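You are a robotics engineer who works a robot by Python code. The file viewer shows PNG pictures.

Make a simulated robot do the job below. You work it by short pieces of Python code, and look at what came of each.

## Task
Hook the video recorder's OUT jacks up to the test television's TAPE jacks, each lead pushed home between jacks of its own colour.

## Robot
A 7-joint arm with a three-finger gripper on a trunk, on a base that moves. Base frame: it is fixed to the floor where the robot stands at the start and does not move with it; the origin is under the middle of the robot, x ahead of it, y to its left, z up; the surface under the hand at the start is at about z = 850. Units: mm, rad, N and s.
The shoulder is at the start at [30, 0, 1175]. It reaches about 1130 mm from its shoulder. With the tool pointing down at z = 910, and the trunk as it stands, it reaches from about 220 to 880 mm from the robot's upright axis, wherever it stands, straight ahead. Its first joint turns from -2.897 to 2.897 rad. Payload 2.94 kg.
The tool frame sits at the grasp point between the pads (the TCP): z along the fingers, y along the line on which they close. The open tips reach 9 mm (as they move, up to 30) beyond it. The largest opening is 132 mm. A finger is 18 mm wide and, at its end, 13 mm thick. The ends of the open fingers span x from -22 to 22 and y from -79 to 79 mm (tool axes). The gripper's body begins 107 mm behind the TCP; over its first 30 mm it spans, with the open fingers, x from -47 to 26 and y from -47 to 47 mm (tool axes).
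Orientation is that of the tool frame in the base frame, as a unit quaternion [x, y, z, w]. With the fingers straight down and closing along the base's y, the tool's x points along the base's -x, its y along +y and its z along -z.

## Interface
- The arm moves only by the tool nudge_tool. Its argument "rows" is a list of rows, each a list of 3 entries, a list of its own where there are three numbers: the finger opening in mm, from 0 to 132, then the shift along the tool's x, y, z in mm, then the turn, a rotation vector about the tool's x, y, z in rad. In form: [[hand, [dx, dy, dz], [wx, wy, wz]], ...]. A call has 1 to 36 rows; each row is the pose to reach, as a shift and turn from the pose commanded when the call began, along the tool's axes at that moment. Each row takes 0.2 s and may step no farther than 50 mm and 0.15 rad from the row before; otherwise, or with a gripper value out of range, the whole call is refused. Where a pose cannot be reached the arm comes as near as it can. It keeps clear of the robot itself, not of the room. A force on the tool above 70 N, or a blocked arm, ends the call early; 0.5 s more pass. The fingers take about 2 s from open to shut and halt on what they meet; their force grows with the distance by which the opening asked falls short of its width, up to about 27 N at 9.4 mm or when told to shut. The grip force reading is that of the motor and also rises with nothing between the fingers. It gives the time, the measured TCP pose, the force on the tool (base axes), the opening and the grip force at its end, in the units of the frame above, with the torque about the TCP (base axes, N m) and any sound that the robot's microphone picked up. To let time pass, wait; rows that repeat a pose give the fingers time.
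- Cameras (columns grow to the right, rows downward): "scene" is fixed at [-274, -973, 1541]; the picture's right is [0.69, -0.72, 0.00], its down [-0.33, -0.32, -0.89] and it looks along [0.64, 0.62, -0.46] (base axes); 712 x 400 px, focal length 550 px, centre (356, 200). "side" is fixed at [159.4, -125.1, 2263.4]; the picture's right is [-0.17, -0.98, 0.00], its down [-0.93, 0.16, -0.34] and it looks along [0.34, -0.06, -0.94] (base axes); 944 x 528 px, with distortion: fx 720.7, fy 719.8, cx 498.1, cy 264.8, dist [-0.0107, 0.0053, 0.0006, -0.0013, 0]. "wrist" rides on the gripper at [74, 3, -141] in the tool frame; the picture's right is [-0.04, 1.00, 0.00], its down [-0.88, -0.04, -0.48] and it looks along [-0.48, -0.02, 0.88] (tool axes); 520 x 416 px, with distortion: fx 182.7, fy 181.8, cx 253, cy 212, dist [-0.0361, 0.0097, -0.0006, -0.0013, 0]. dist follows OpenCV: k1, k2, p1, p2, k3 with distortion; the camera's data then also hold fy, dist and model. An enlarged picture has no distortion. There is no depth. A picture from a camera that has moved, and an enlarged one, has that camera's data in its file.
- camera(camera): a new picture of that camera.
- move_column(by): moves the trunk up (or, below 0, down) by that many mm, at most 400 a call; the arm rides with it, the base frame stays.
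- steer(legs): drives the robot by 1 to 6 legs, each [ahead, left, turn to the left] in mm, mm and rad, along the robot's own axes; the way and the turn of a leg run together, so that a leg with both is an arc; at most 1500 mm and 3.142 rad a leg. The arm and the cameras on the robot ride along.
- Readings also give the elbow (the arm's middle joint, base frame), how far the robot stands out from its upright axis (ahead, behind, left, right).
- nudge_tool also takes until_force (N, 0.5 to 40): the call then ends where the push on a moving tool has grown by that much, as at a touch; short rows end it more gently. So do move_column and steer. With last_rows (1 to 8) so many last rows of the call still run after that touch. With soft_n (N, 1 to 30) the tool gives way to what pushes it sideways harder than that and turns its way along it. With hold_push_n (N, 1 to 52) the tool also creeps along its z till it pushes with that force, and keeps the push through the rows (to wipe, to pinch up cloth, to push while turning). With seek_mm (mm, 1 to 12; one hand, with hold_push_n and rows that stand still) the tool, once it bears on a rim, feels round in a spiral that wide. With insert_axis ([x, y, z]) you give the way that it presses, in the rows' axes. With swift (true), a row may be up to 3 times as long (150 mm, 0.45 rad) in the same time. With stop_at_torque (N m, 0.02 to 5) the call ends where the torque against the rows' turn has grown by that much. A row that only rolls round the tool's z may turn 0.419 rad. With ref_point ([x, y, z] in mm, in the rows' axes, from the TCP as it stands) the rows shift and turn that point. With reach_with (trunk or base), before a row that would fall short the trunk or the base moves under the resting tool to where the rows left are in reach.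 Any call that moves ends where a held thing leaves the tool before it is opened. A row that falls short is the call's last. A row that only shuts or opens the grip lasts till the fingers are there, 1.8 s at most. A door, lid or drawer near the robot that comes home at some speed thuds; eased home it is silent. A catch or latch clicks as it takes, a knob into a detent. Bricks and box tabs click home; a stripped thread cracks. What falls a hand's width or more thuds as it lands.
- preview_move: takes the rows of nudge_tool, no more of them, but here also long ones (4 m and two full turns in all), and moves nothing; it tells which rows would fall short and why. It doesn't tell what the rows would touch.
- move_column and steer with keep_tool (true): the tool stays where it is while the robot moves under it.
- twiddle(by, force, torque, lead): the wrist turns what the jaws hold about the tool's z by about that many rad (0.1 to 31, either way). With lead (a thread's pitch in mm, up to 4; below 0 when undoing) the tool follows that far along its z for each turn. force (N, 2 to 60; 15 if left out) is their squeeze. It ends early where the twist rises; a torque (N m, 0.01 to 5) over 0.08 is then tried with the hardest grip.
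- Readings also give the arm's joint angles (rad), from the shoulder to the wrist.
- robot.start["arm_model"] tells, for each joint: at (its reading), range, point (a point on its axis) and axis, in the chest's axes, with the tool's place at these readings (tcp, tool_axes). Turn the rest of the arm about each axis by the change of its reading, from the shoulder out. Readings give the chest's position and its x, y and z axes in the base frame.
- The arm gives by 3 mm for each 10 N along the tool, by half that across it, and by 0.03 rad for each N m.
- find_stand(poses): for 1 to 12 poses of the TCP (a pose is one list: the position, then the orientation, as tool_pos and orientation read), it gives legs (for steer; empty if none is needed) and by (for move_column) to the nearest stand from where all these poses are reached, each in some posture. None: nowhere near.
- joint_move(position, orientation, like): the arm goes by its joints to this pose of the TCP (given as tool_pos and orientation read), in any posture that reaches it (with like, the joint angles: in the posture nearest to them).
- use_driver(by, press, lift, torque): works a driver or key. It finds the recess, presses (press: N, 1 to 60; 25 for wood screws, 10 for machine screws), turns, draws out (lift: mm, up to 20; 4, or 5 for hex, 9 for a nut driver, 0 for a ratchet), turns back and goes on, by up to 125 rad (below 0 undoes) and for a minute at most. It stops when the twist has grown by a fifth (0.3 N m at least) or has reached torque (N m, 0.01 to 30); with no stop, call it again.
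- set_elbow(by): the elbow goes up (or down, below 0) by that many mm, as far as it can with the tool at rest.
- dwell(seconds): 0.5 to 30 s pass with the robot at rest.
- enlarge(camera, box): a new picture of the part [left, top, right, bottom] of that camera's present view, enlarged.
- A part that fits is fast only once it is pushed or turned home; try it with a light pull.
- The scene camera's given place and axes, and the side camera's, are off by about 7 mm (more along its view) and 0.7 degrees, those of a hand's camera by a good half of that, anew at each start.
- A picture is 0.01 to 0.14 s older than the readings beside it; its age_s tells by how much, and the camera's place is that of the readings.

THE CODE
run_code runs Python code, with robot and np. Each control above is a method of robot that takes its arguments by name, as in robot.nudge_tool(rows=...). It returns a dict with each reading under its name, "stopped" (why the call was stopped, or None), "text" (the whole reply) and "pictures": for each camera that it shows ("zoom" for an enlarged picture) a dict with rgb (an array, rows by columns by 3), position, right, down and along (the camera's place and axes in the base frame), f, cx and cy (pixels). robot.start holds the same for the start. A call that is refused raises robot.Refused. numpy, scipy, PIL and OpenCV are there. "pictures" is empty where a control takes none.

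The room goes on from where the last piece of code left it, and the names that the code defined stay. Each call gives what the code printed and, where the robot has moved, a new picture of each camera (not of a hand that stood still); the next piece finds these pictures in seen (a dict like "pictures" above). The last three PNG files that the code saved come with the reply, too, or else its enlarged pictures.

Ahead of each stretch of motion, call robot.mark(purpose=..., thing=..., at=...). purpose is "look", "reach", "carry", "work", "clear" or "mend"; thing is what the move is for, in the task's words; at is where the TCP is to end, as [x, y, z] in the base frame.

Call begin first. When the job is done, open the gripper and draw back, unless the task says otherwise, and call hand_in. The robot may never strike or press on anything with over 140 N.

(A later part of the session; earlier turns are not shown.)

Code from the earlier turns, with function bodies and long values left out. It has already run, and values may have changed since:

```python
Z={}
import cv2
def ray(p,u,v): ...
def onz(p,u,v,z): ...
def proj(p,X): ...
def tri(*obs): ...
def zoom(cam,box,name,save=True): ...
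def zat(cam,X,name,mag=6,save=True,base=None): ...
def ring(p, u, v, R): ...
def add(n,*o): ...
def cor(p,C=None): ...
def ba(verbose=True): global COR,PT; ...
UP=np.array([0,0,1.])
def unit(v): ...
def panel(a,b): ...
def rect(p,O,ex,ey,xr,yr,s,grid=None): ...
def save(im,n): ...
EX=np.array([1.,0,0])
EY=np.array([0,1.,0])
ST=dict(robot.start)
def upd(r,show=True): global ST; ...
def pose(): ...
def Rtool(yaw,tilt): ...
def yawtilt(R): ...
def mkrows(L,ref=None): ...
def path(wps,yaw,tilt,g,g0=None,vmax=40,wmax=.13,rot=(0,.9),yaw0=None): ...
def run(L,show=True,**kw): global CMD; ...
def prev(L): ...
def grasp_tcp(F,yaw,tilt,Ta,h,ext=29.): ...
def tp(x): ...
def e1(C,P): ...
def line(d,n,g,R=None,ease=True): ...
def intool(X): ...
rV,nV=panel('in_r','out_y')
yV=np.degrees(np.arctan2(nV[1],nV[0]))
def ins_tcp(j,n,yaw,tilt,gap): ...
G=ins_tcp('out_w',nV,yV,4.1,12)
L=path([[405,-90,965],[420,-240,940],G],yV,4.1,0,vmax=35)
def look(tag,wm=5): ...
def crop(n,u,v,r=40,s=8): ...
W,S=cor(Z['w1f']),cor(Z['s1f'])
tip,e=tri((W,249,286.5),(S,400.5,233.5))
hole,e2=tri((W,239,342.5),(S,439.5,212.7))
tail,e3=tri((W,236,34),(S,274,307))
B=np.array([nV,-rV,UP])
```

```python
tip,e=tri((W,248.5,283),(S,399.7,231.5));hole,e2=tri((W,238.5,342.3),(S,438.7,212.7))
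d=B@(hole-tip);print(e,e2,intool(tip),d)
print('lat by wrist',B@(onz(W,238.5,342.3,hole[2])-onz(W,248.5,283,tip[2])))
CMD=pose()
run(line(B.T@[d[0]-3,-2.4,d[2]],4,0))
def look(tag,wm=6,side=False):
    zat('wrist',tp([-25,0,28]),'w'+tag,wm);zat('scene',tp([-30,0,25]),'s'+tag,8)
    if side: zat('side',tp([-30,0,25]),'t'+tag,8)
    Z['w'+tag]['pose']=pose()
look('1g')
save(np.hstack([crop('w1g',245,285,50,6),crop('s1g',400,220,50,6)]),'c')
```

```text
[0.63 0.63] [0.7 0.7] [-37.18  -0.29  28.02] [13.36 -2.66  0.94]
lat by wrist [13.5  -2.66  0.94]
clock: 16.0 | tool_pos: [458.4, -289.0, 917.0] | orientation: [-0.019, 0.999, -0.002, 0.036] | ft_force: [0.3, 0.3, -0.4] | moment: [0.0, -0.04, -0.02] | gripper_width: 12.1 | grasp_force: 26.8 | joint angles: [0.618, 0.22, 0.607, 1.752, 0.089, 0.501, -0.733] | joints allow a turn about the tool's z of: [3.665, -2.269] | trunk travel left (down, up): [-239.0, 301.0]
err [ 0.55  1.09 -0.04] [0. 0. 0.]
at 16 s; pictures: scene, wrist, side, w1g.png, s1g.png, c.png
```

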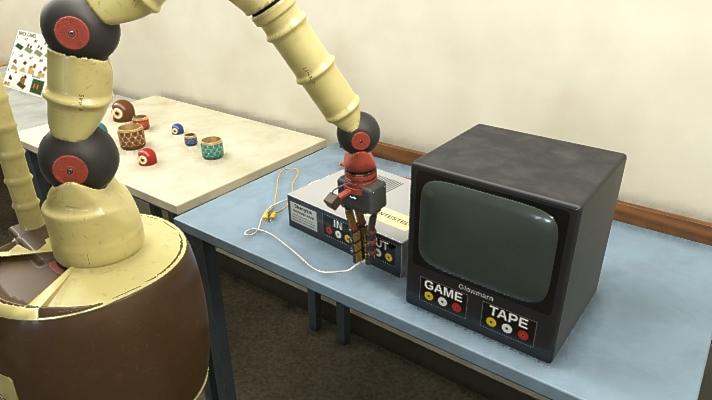

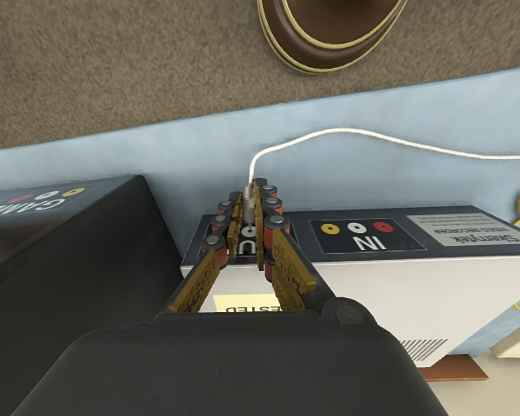

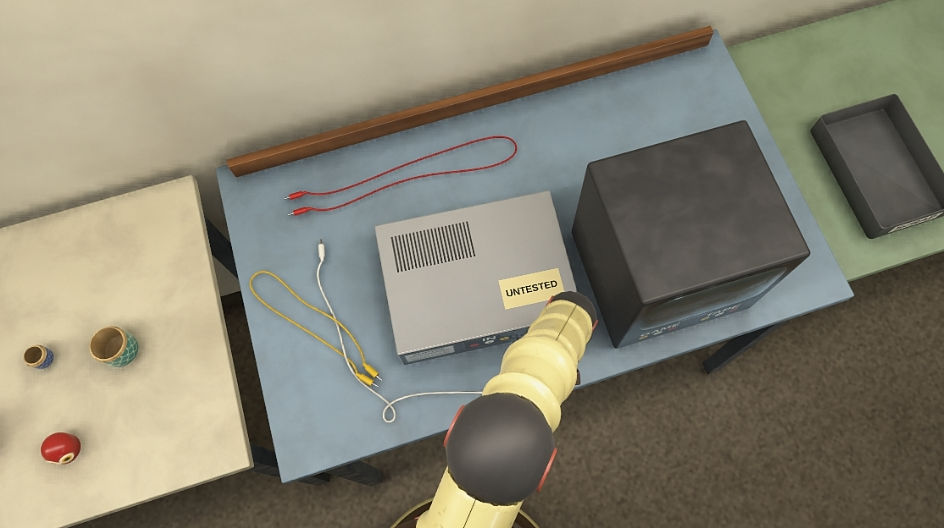

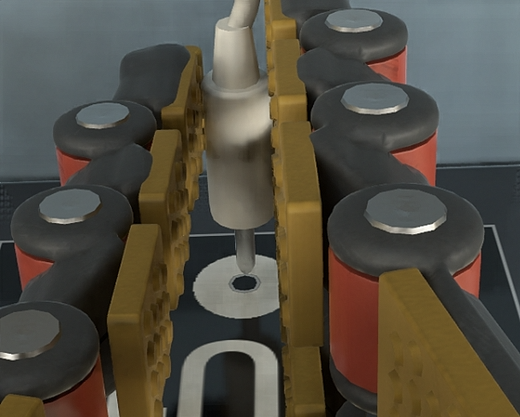

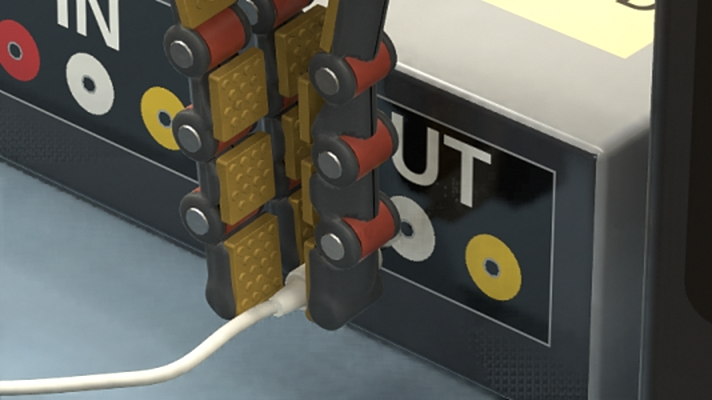

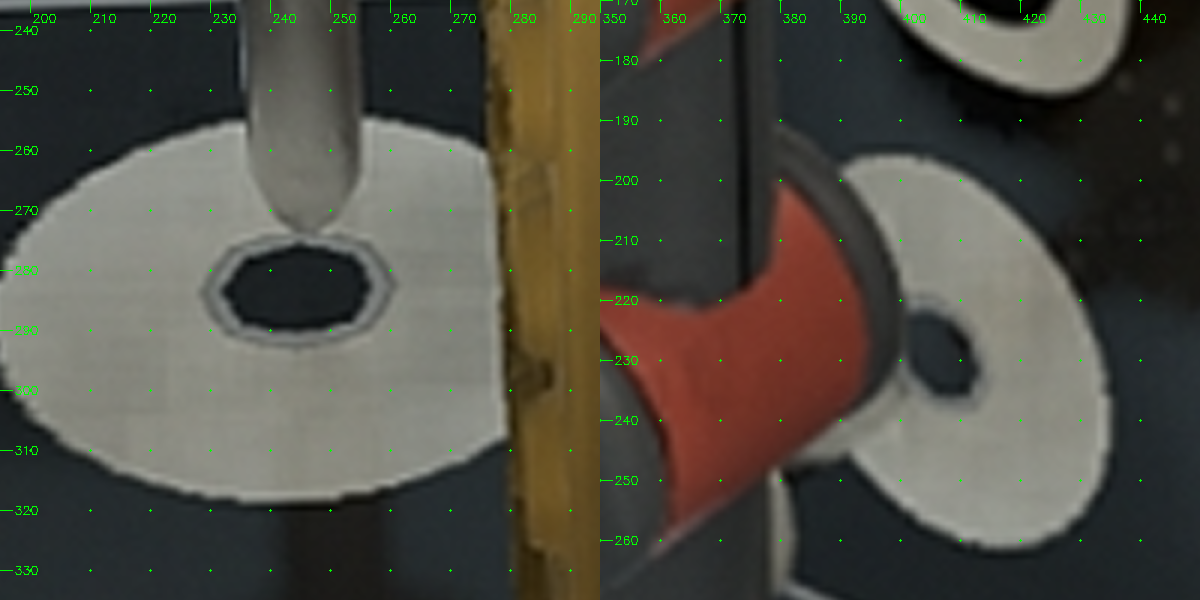

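```python
def off(tag,wt,wh,st,sh,B):
    W,S=cor(Z['w'+tag]),cor(Z['s'+tag])
    tip,e=tri((W,*wt),(S,*st));hole,e2=tri((W,*wh),(S,*sh));d=B@(hole-tip)
    print('res',e,e2,'tip in tool',intool(tip),'hole',hole,'d',d);return d
d=off('1g',(246,272),(244.7,283),(399.5,236),(407.5,229),B)
assert abs(d[1])<.8 and abs(d[2])<1.2
robot.mark(purpose='work',thing='white plug into the recorder white OUT jack',at=(pose()[0]+nV*(d[0]+14)).tolist())
CMD=pose();p0=CMD[0].copy()
L=[(p0+B.T@[x,d[1],d[2]],CMD[1],0) for x in [1.5,3,4.5,6,8,10,12,13.5,15,16,17]]
r=run(L,until_force=10);print(B@(pose()[0]-p0))
look('1h')
```

```text
res [0.08 0.08] [0.34 0.34] tip in tool [-36.82  -0.74  29.97] hole [ 499.65 -288.79  890.75] d [ 2.35 -0.47  0.99]
clock: 18.8 | tool_pos: [470.8, -288.6, 916.5] | orientation: [-0.019, 0.999, -0.001, 0.035] | ft_force: [-2.3, 1.2, 0.8] | moment: [0.02, 0.06, 0.02] | gripper_width: 12.1 | grasp_force: 26.7 | joint angles: [0.604, 0.243, 0.597, 1.724, 0.082, 0.522, -0.71] | joints allow a turn about the tool's z of: [3.665, -2.269] | trunk travel left (down, up): [-239.0, 301.0] | stopped in row 11: the force on the tool changed by as much as was asked; the commanded pose now lies on the row's line, as far along as the tool got
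STOPPED stopped in row 11: the force on the tool changed by as much as was asked; the commanded pose now lies on the row's line, as far along as the tool got
[12.41 -0.08 -0.5 ]
at 19 s; pictures: scene, wrist, side, w1h.png, s1h.png
```

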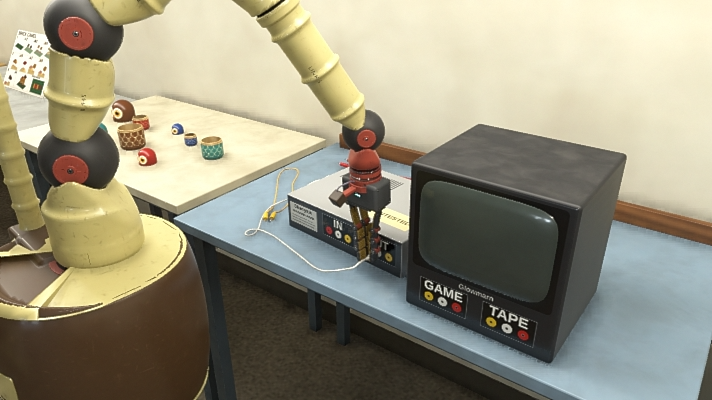

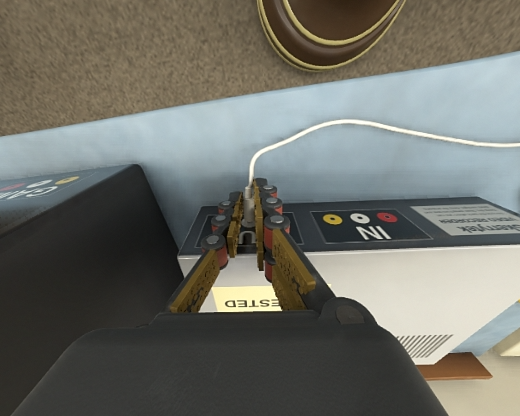

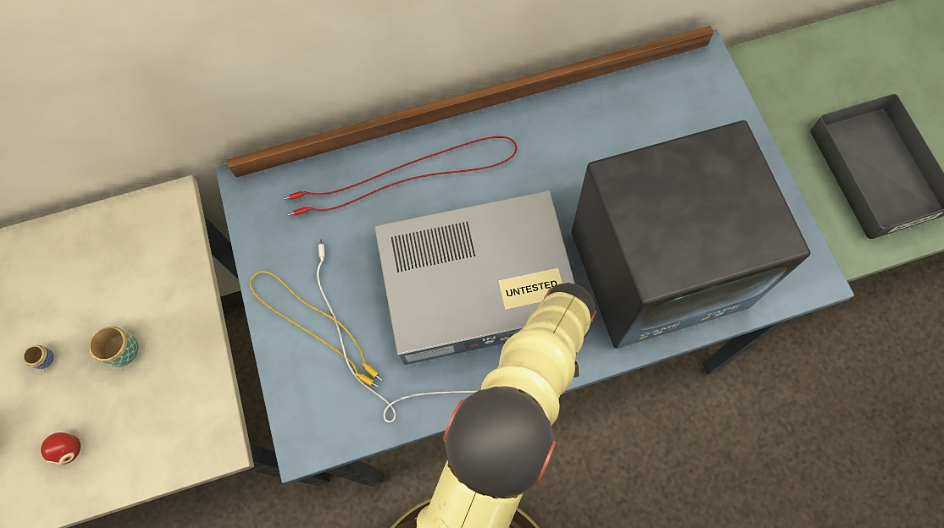

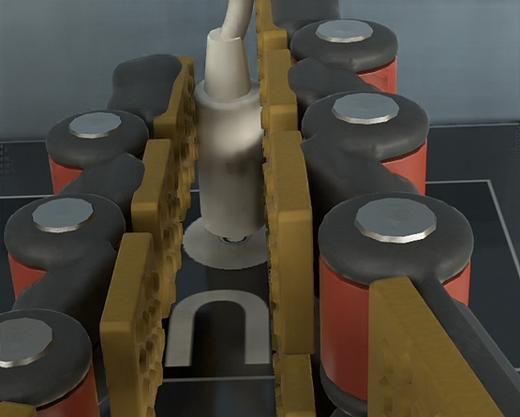

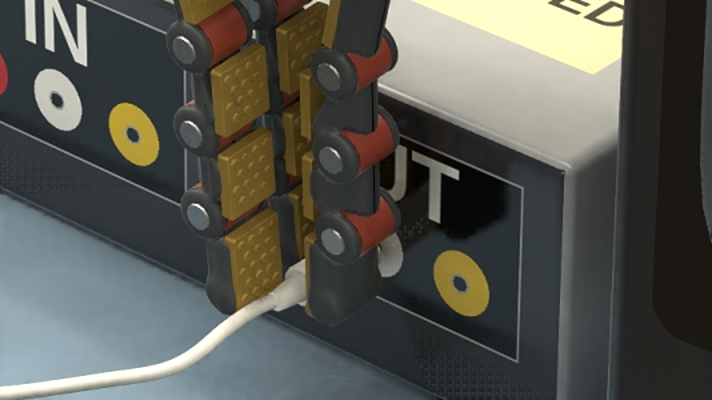

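```python
CMD=pose();p1=CMD[0].copy()
L=[(p1+B.T@[x,0,0],CMD[1],0) for x in [1.5,3,4,5,6,7,7.5]]
r=run(L,until_force=22);print(B@(pose()[0]-p0))
look('1i')
def jackchk(tag,j,R=45):
    S=cor(Z['s'+tag]);u,v=proj(S,PT[j]);e=ring(Z['s'+tag],u,v,R);print(j,'px shift',np.round([e[0]-u,e[1]-v],1))
jackchk('1h','out_y');jackchk('1i','out_y')
```

```text
clock: 20.5 | tool_pos: [475.8, -289.2, 916.8] | orientation: [-0.019, 0.999, 0.001, 0.031] | ft_force: [-9.6, -0.6, 1.5] | moment: [-0.02, 0.15, 0.0] | gripper_width: 12.1 | grasp_force: 26.8 | joint angles: [0.595, 0.257, 0.592, 1.709, 0.072, 0.536, -0.695] | joints allow a turn about the tool's z of: [3.665, -2.269] | trunk travel left (down, up): [-239.0, 301.0] | heard: snap
err [-2.49 -0.89  0.3 ] [0.22 0.46 0.01]
[17.38 -0.88 -0.2 ]
out_y px shift [0.2 0.2]
out_y px shift [0.2 0.2]
at 21 s; pictures: scene, wrist, side, w1i.png, s1i.png
```

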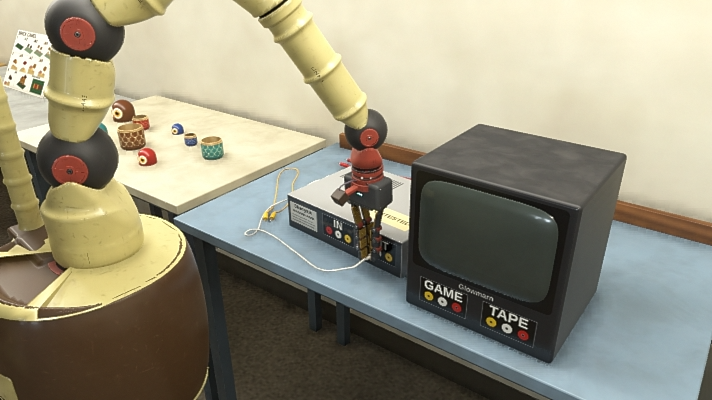

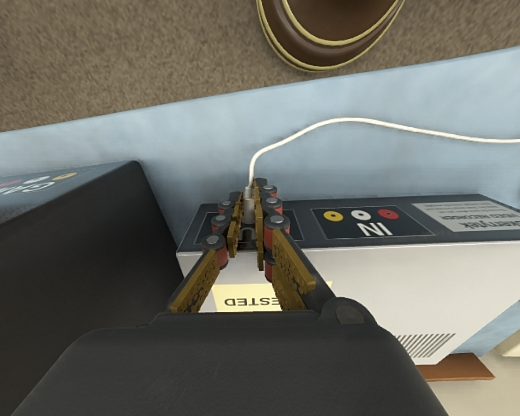

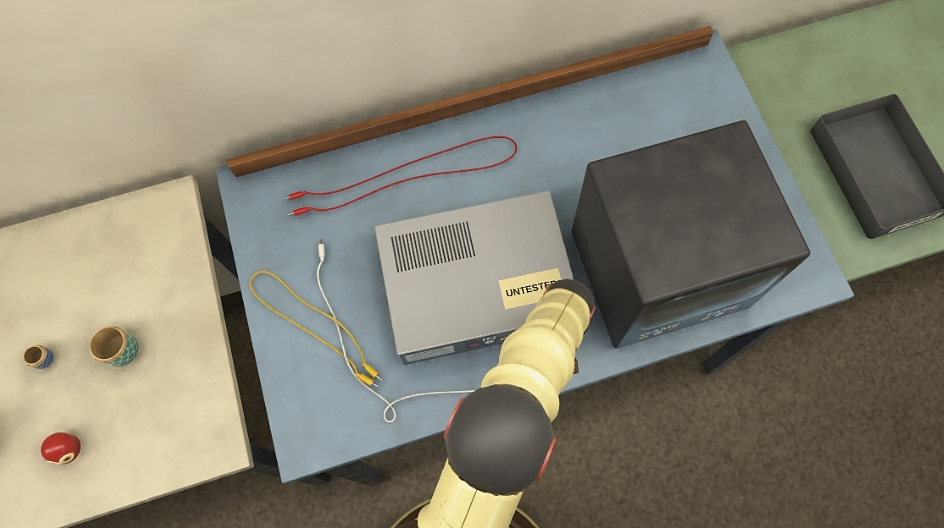

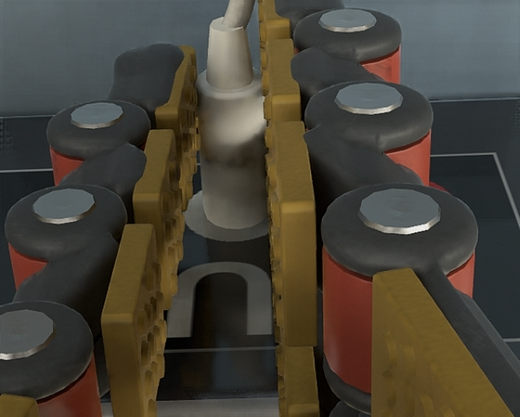

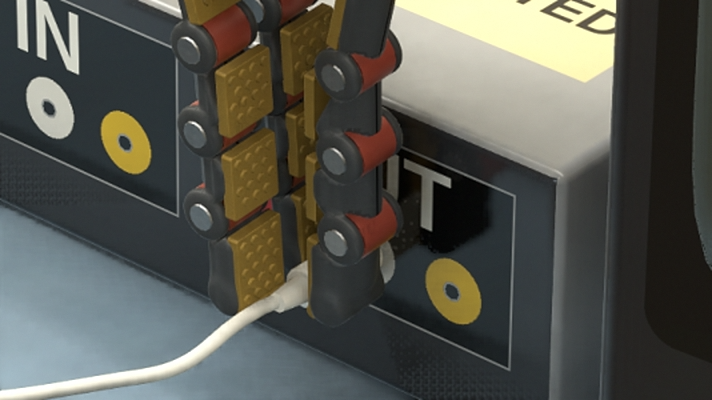

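```python
L=line(-nV*3.3,2,0);L+=[L[-1]]*2
r=run(L);print(B@(pose()[0]-p0))
zoom('side',[235,235,435,435],'t2a',False);zat('side',[480,75,856],'t2b',6,False);zat('scene',[480,90,856],'s2a',5)
save(rect(Z['t2a'],[0,0,853],-EY,EX,(-320,60),(340,810),2,20),'a')
save(rect(Z['t2b'],[0,0,856],-EY,EX,(-150,10),(410,550),6,10),'b')
```

```text
clock: 21.4 | tool_pos: [475.8, -289.2, 916.6] | orientation: [-0.02, 0.999, 0.001, 0.033] | ft_force: [-2.2, 0.6, -0.3] | mean force: [-2.65, 0.62, 0.16] | moment: [0.01, 0.05, 0.05] | gripper_width: 12.1 | grasp_force: 27.0 | joint angles: [0.599, 0.25, 0.593, 1.716, 0.08, 0.527, -0.707] | joints allow a turn about the tool's z of: [3.665, -2.269] | trunk travel left (down, up): [-239.0, 301.0]
err [ 0.8  -0.76  0.1 ] [0.22 0.23 0.12]
[17.38 -0.88 -0.4 ]
at 21 s; pictures: scene, wrist, side, s2a.png, a.png, b.png
```

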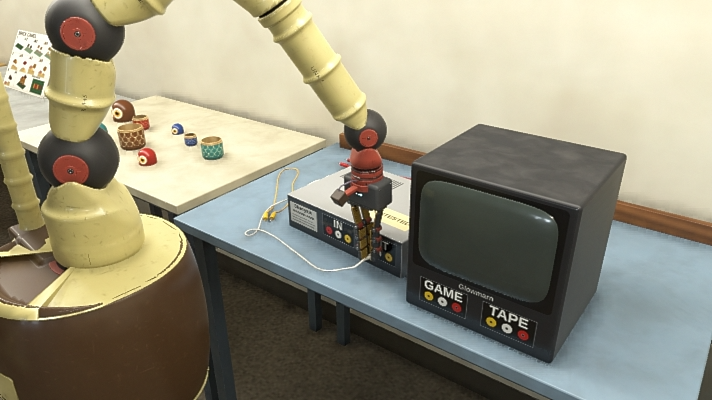

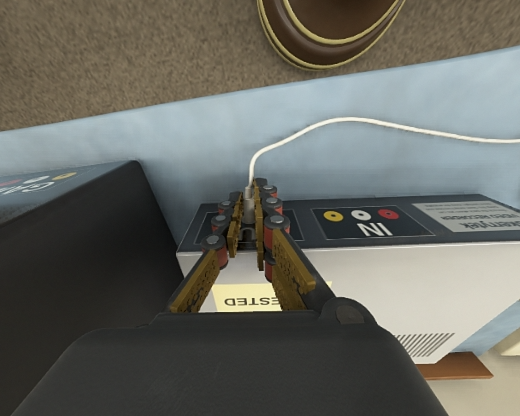

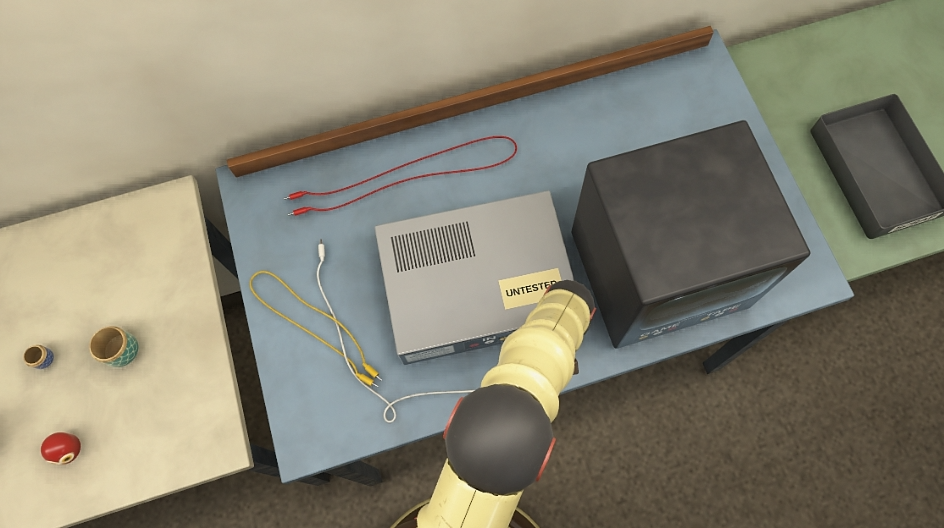

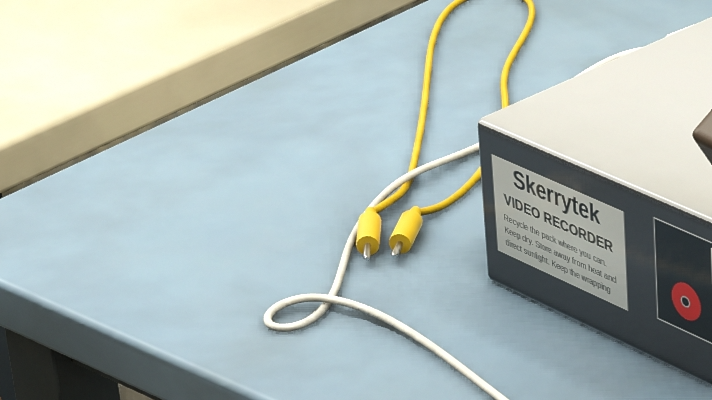

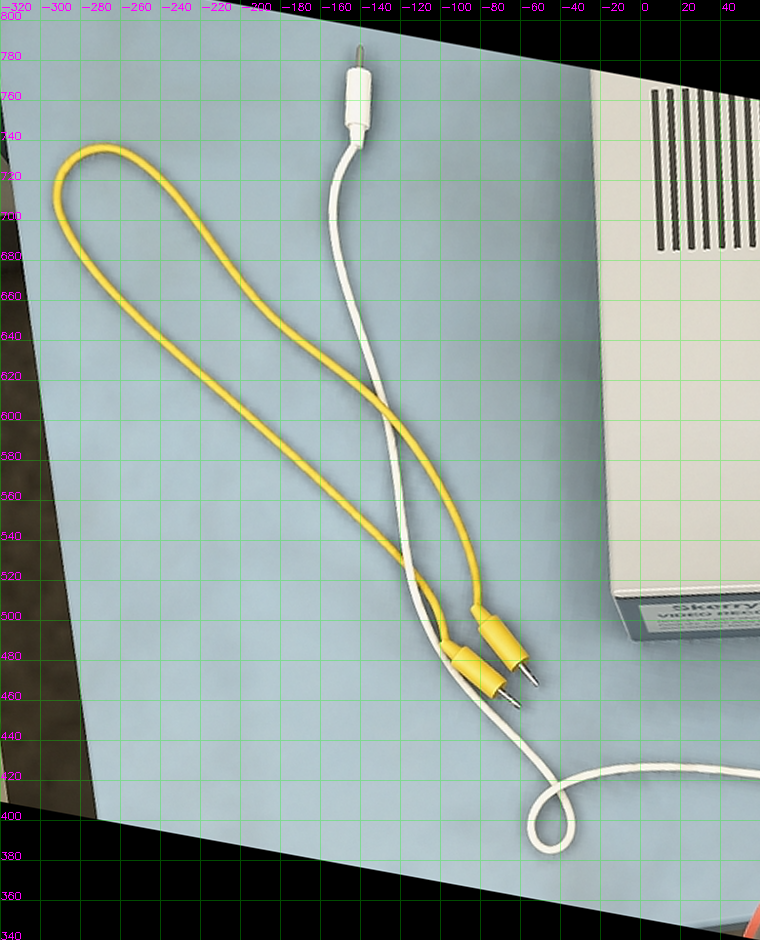

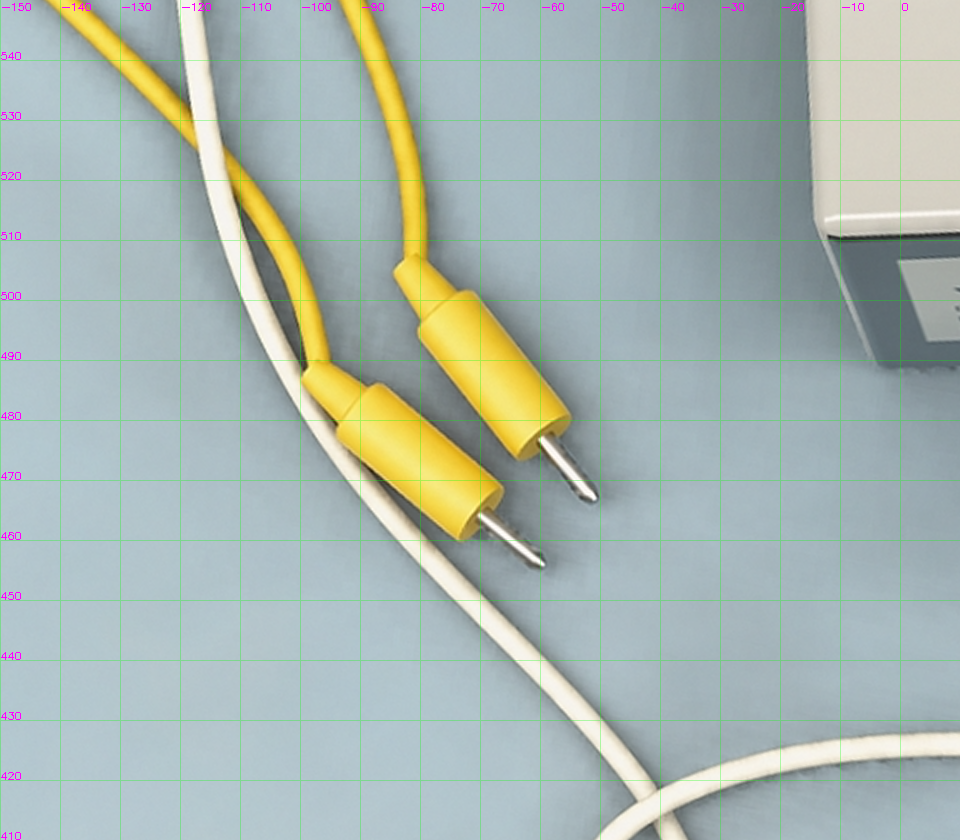

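```python
L=line(-nV*2.8,2,0);L+=[L[-1]]*2
r=run(L);print(B@(pose()[0]-p0))
zat('wrist',tp([-25,0,28]),'w1j',6)
```

```text
clock: 22.3 | tool_pos: [475.6, -289.3, 916.4] | orientation: [-0.02, 0.999, 0.0, 0.035] | ft_force: [7.2, 2.4, -2.7] | mean force: [5.88, 2.02, -2.61] | moment: [0.05, -0.07, 0.06] | gripper_width: 12.1 | grasp_force: 26.6 | joint angles: [0.602, 0.243, 0.597, 1.721, 0.091, 0.518, -0.721] | joints allow a turn about the tool's z of: [3.665, -2.269] | trunk travel left (down, up): [-239.0, 301.0]
err [ 3.4  -0.75 -0.1 ] [0.11 0.   0.12]
[17.18 -0.97 -0.6 ]
at 22 s; pictures: scene, wrist, side, w1j.png
```

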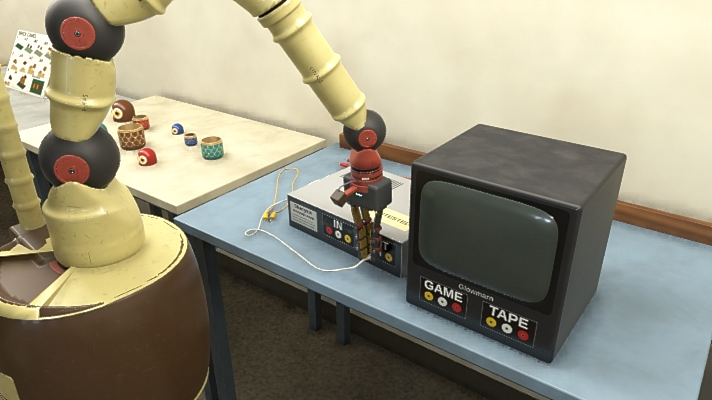

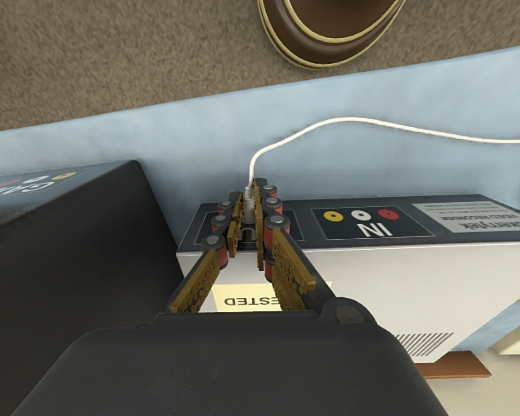

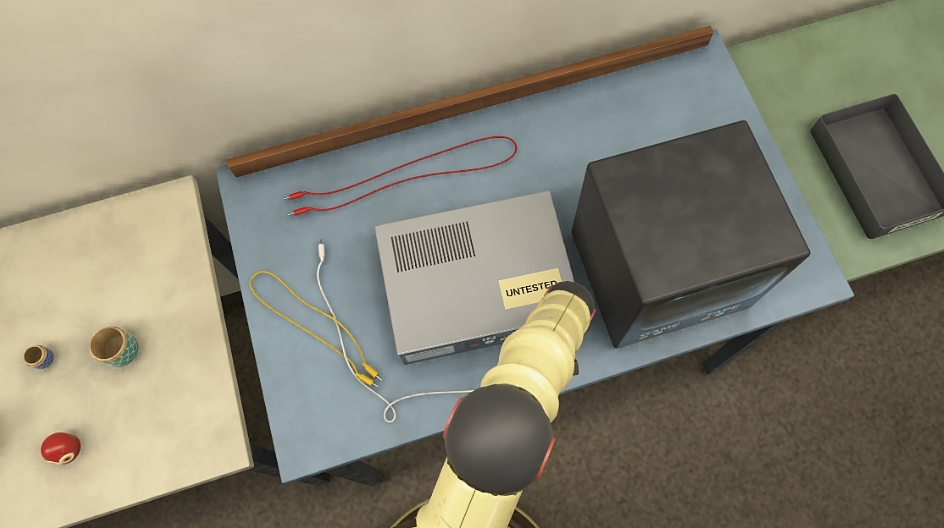

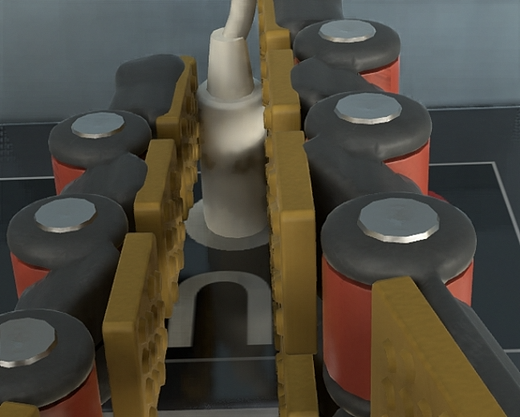

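```python
p,R=pose();robot.mark(purpose='clear',thing='white plug in the recorder OUT jack',at=(p+[-10,0,45]).tolist())
CMD=(CMD[0]+nV*2,CMD[1])
run(line([0,0,0],1,22))
TZ=850.2
Gc=np.array([538.5,85.5,880.])
robot.mark(purpose='reach',thing='yellow lead where it lies across the white lead',at=Gc.tolist())
p=CMD[0]
L=path([p+[-6,0,35],p+[-15,70,80],[505,40,995],[535,85,950],Gc+[0,0,25]],18,0,22,rot=(.15,.9))
L=[(a,b,22 if i<6 else 15) for i,(a,b,c) in enumerate(L)]
prev(L);run(L)
zat('wrist',tp([0,0,45]),'w2a',4);zat('scene',PT['out_w'],'s2b',6);zat('side',PT['out_w'],'t2c',6)
```

```text
clock: 24.0 | tool_pos: [474.5, -290.3, 916.7] | orientation: [-0.02, 0.999, 0.001, 0.034] | ft_force: [-0.2, -0.1, -0.5] | mean force: [-0.4, 0.44, -0.2] | moment: [0.01, 0.02, -0.01] | gripper_width: 21.7 | grasp_force: 0.1 | joint angles: [0.6, 0.248, 0.595, 1.716, 0.089, 0.524, -0.717] | joints allow a turn about the tool's z of: [3.665, -2.269] | trunk travel left (down, up): [-239.0, 301.0]
err [ 0.3  -1.83  0.2 ] [0.22 0.12 0.12]
16 every row is in reach
clock: 28.3 | tool_pos: [538.0, 84.2, 907.2] | orientation: [-0.155, 0.988, 0.0, 0.001] | ft_force: [-0.3, -0.3, 0.0] | moment: [-0.03, 0.0, 0.02] | gripper_width: 14.9 | grasp_force: 0.1 | joint angles: [-0.162, 0.257, 0.604, 1.721, 0.003, 0.552, -0.152] | joints allow a turn about the tool's z of: [3.142, -2.793] | trunk travel left (down, up): [-239.0, 301.0]
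err [-0.5 -1.3  2.2] [ 0.02 -0.11 -0.17]
at 28 s; pictures: scene, wrist, side, w2a.png, s2b.png, t2c.png
```

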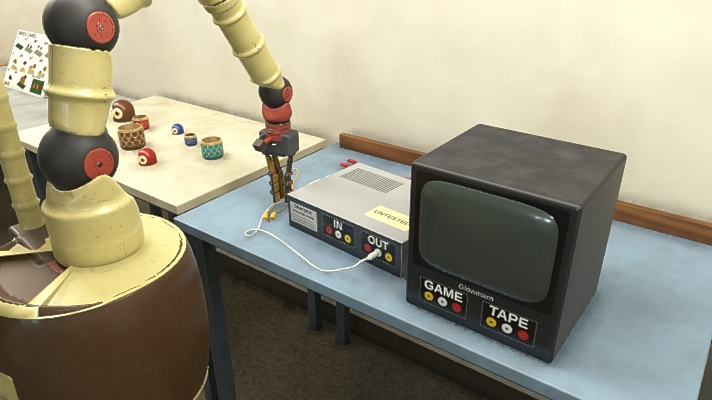

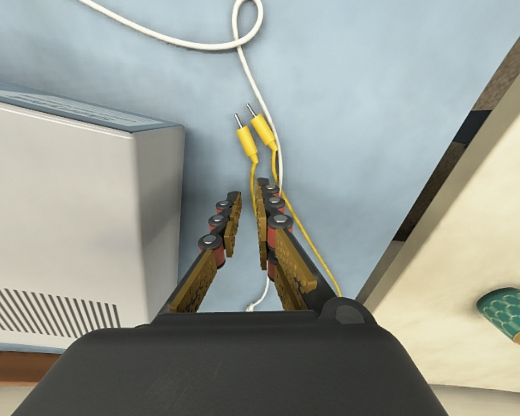

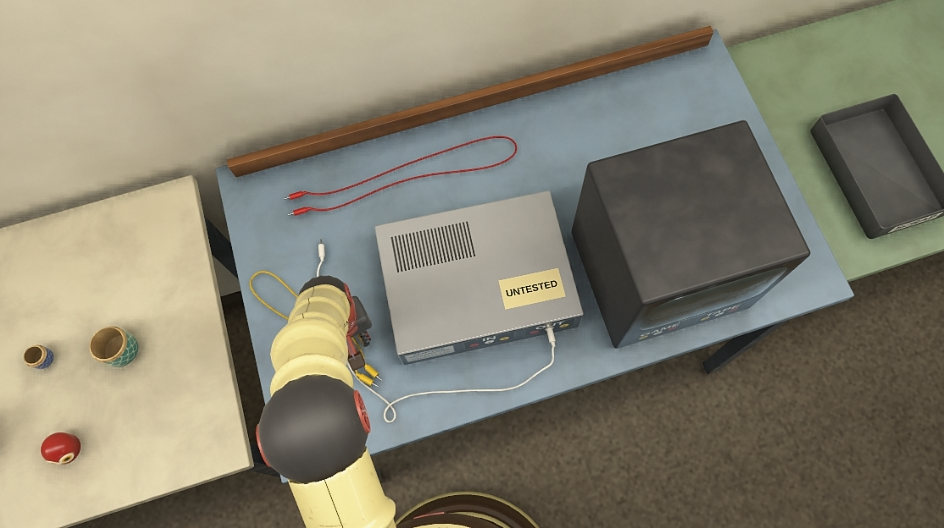

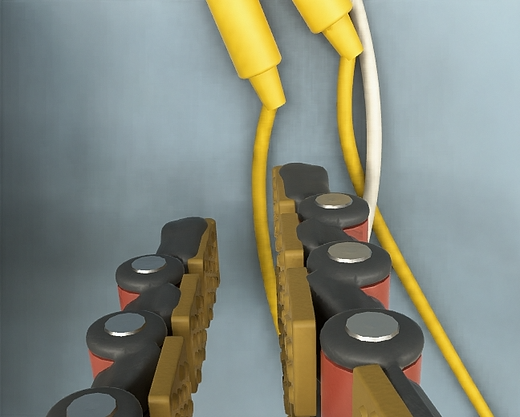

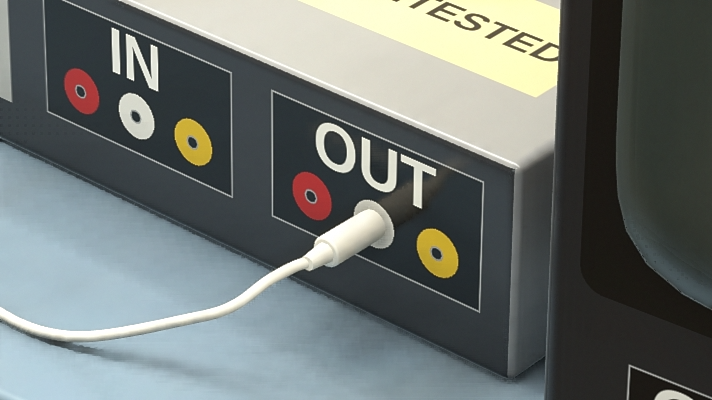

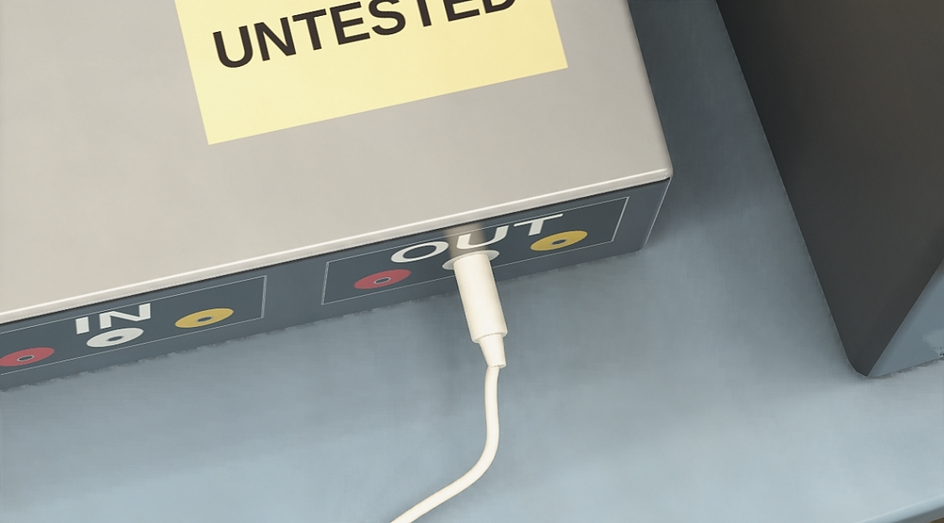

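```python
def foot(n,z,s=8,r=50,shift=(0,0,0)):
    p,R=pose();g=ST['gripper_width'];T=p+R@[0,0,28.5]+np.array(shift)
    a=unit([-R[0,0],-R[1,0],0]);rt=np.cross(a,UP);O=np.array([T[0],T[1],z])
    im=rect(Z[n],O,rt,a,(-r,r),(-r,r),s,10).copy();c=np.hypot(R[0,0],R[1,0])
    for x0,x1,y0,y1 in[(-g/2-13,-g/2,4,22),(-g/2-13,-g/2,-22,-4),(g/2,g/2+13,-9,9)]:
        cv2.rectangle(im,(int((x0+r)*s),int((r-y0*c)*s)),(int((x1+r)*s),int((r-y1*c)*s)),(255,0,0),1)
    return im
save(np.hstack([foot('w2a',853,6),foot('t2a',853,6)]),'a')
```

```text
at 28 s; pictures: a.png
```

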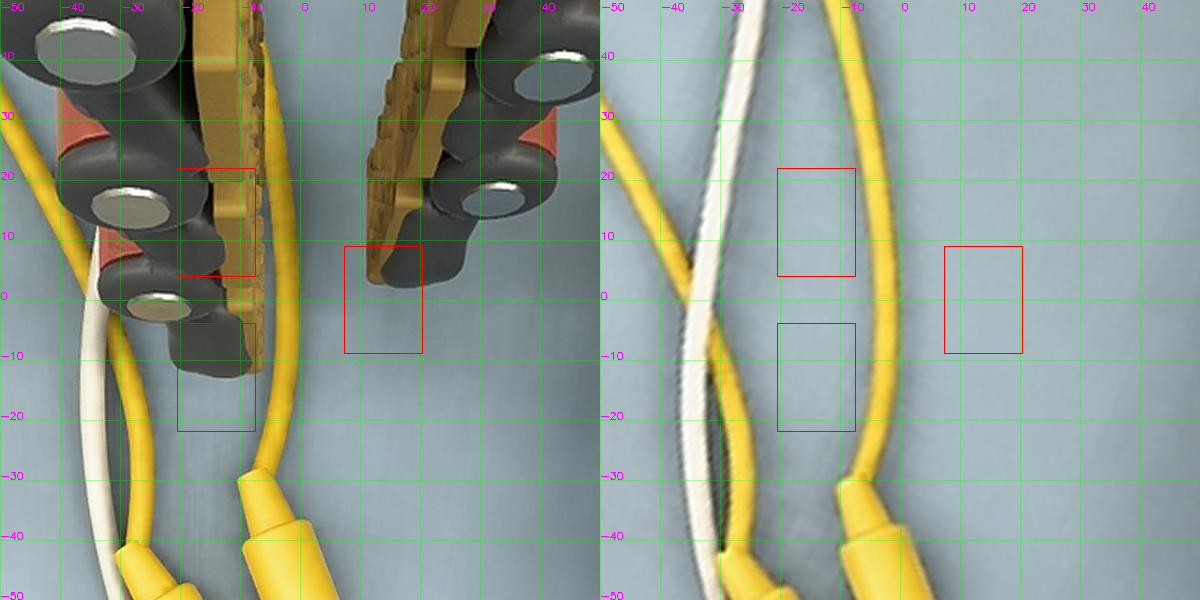

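```python
CMD=pose();lf=CMD[1][:,1]
run(line(lf*1.3+[0,0,-28.2],7,15),until_force=3)
run(line([0,0,0],1,0))
zat('wrist',tp([0,0,28]),'w2b',4);zat('scene',tp([0,0,28]),'s2c',6)
```

```text
clock: 30.3 | tool_pos: [536.9, 84.8, 879.8] | orientation: [-0.156, 0.988, 0.0, 0.001] | ft_force: [0.2, -0.2, 0.4] | moment: [-0.01, 0.0, 0.0] | gripper_width: 14.9 | grasp_force: 0.1 | joint angles: [-0.164, 0.297, 0.628, 1.705, 0.003, 0.503, -0.15] | joints allow a turn about the tool's z of: [3.142, -2.793] | trunk travel left (down, up): [-239.0, 301.0]
err [-0.7  -0.64  0.8 ] [-0.   -0.    0.11]
clock: 31.3 | tool_pos: [536.6, 84.1, 878.0] | orientation: [-0.156, 0.988, 0.0, 0.001] | ft_force: [-0.3, -0.3, 0.2] | mean force: [0.32, -0.11, 0.26] | moment: [0.03, -0.05, 0.01] | gripper_width: 3.1 | grasp_force: 27.1 | joint angles: [-0.164, 0.3, 0.628, 1.702, 0.002, 0.504, -0.148] | joints allow a turn about the tool's z of: [3.142, -2.793] | trunk travel left (down, up): [-239.0, 301.0]
err [-1.   -1.34 -1.  ] [-0.   -0.    0.11]
at 31 s; pictures: scene, wrist, side, w2b.png, s2c.png
```

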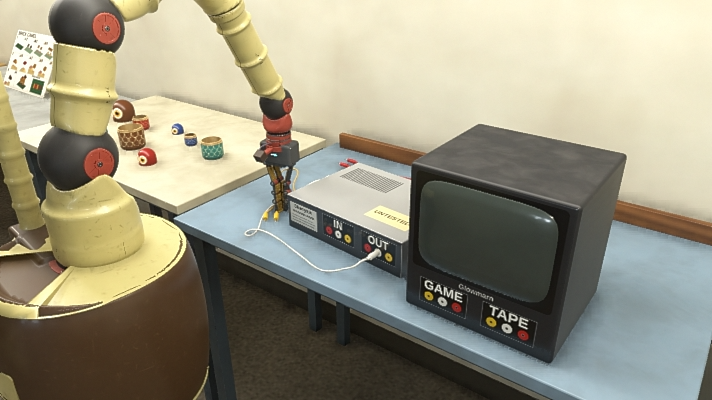

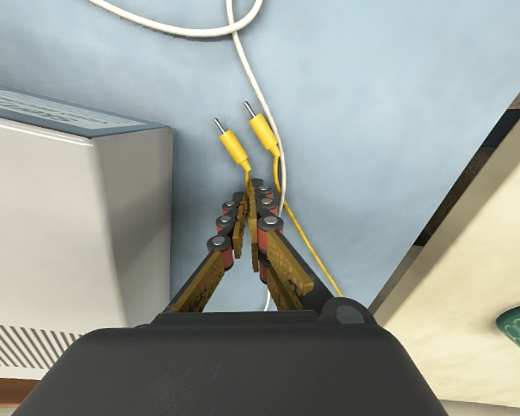

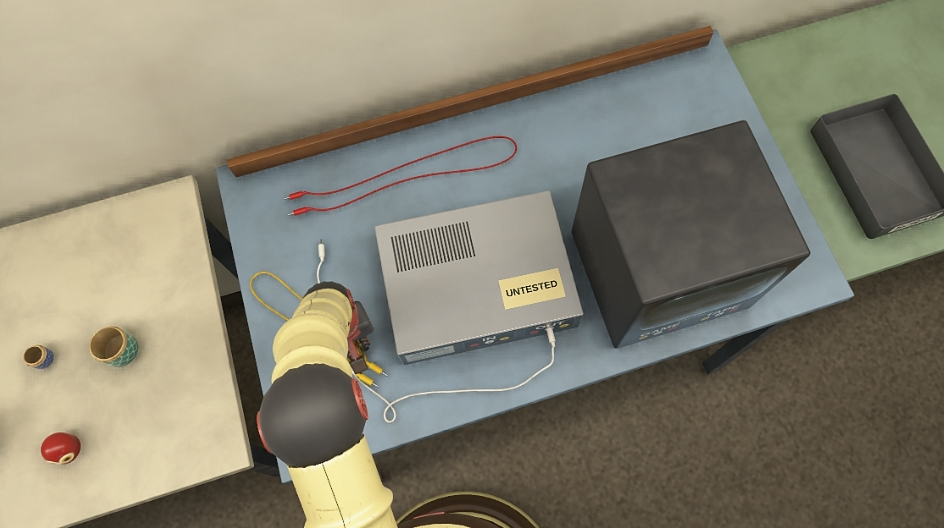

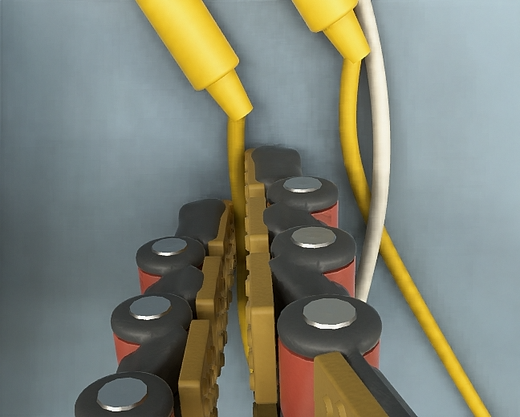

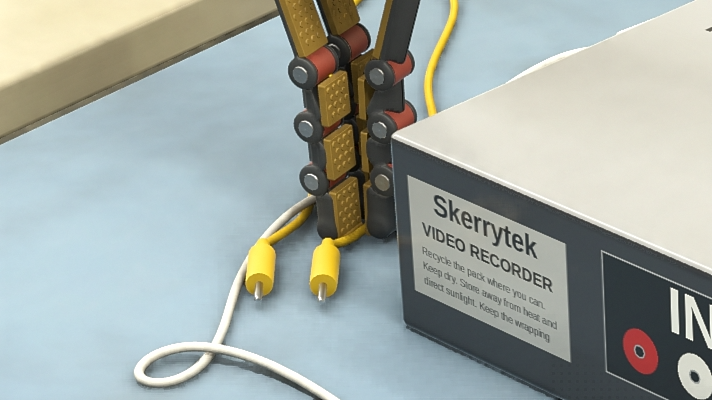

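```python
D=np.array([488,203,885.])
robot.mark(purpose='carry',thing='yellow lead end, off the white lead to untangle them',at=D.tolist())
CMD=pose();p=CMD[0]
L=path([p+[-3,5,35],[512,135,940],D+[2,-8,35],D],12,0,0,vmax=28)
run(L)
zat('scene',tp([20,0,28]),'s2d',5)
```

```text
clock: 33.8 | tool_pos: [489.0, 203.7, 886.4] | orientation: [-0.104, 0.995, -0.001, 0.0] | ft_force: [-0.2, 0.0, -0.2] | moment: [-0.02, -0.02, 0.03] | gripper_width: 3.1 | grasp_force: 26.9 | joint angles: [-0.417, 0.265, 0.634, 1.731, -0.002, 0.508, 0.209] | joints allow a turn about the tool's z of: [2.793, -3.142] | trunk travel left (down, up): [-239.0, 301.0]
err [1.  0.7 1.4] [-0.11 -0.01 -0.07]
at 34 s; pictures: scene, wrist, side, s2d.png
```

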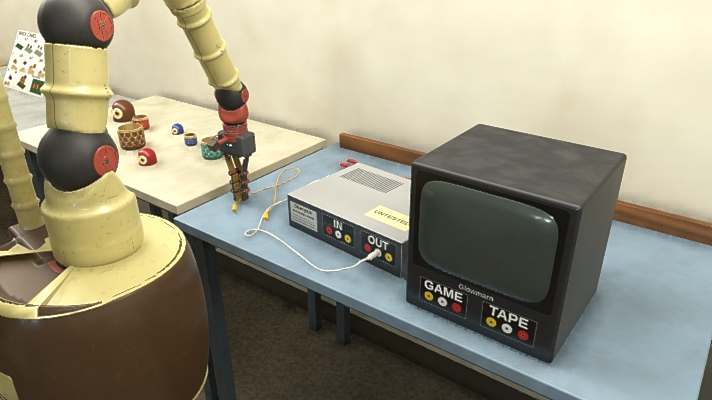

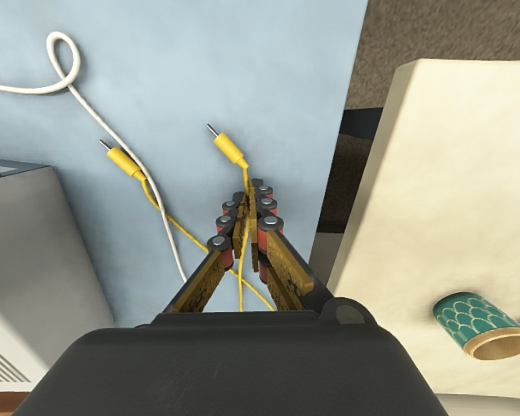

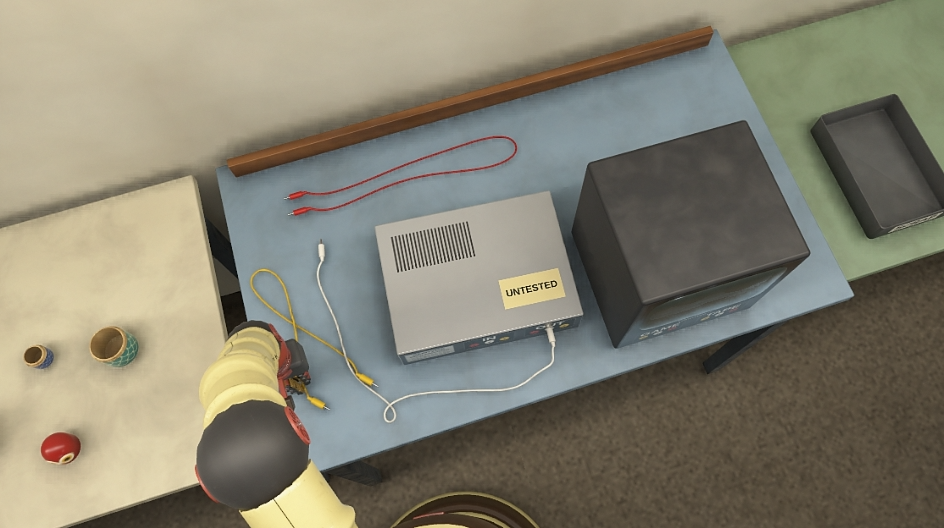

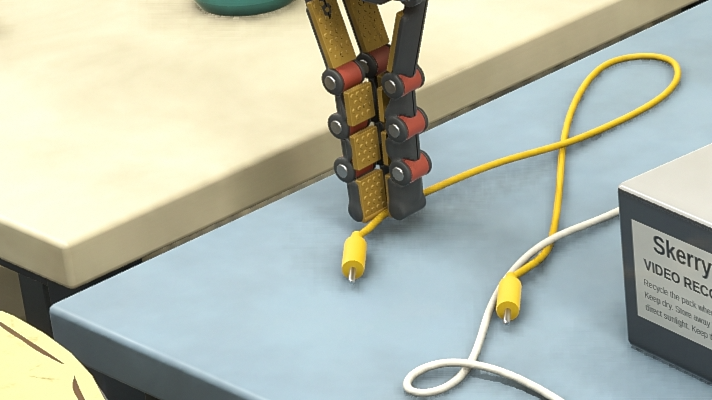

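```python
p=CMD[0]
robot.mark(purpose='clear',thing='yellow lead end',at=(p+[0,0,35]).tolist())
L=line([0,0,-4],1,0);L+=[(L[-1][0],L[-1][1],22)];run(L)
TZ=850.
F=np.array([773.6,139.4]);G=grasp_tcp(F,-1.3,9,27.5,20,29.5)
robot.mark(purpose='reach',thing='white lead, second plug',at=(G-[0,0,20]).tolist())
p=CMD[0]
L=path([p+[8,0,35],[620,172,950],G+[-8,2,25],G],-1.3,9,22,rot=(.12,.9))
run(L)
zat('wrist',tp([-10,0,45]),'w3a',5);zat('scene',tp([0,0,28]),'s3a',6,False)
save(np.hstack([foot('w3a',856,6),foot('t2a',856,6)]),'a')
```

```text
clock: 34.8 | tool_pos: [490.3, 203.1, 881.9] | orientation: [-0.105, 0.995, 0.001, 0.001] | ft_force: [0.1, -0.3, -1.4] | moment: [0.01, -0.02, -0.01] | gripper_width: 22.6 | grasp_force: 0.0 | joint angles: [-0.415, 0.269, 0.639, 1.733, 0.003, 0.492, 0.204] | joints allow a turn about the tool's z of: [2.793, -3.142] | trunk travel left (down, up): [-239.0, 301.0]
err [2.3 0.1 0.9] [ 0.13 -0.1   0.05]
clock: 37.4 | tool_pos: [742.7, 140.7, 902.6] | orientation: [0.012, 0.997, 0.0, 0.079] | ft_force: [0.0, 0.4, -1.0] | moment: [0.01, 0.01, -0.01] | gripper_width: 22.6 | grasp_force: 0.0 | joint angles: [-0.208, 0.627, 0.454, 1.243, -0.056, 0.658, 0.272] | joints allow a turn about the tool's z of: [2.618, -3.142] | trunk travel left (down, up): [-239.0, 301.0]
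err [1.21 0.57 0.02] [ 0.11 -0.06 -0.07]
at 37 s; pictures: scene, wrist, side, w3a.png, a.png
```

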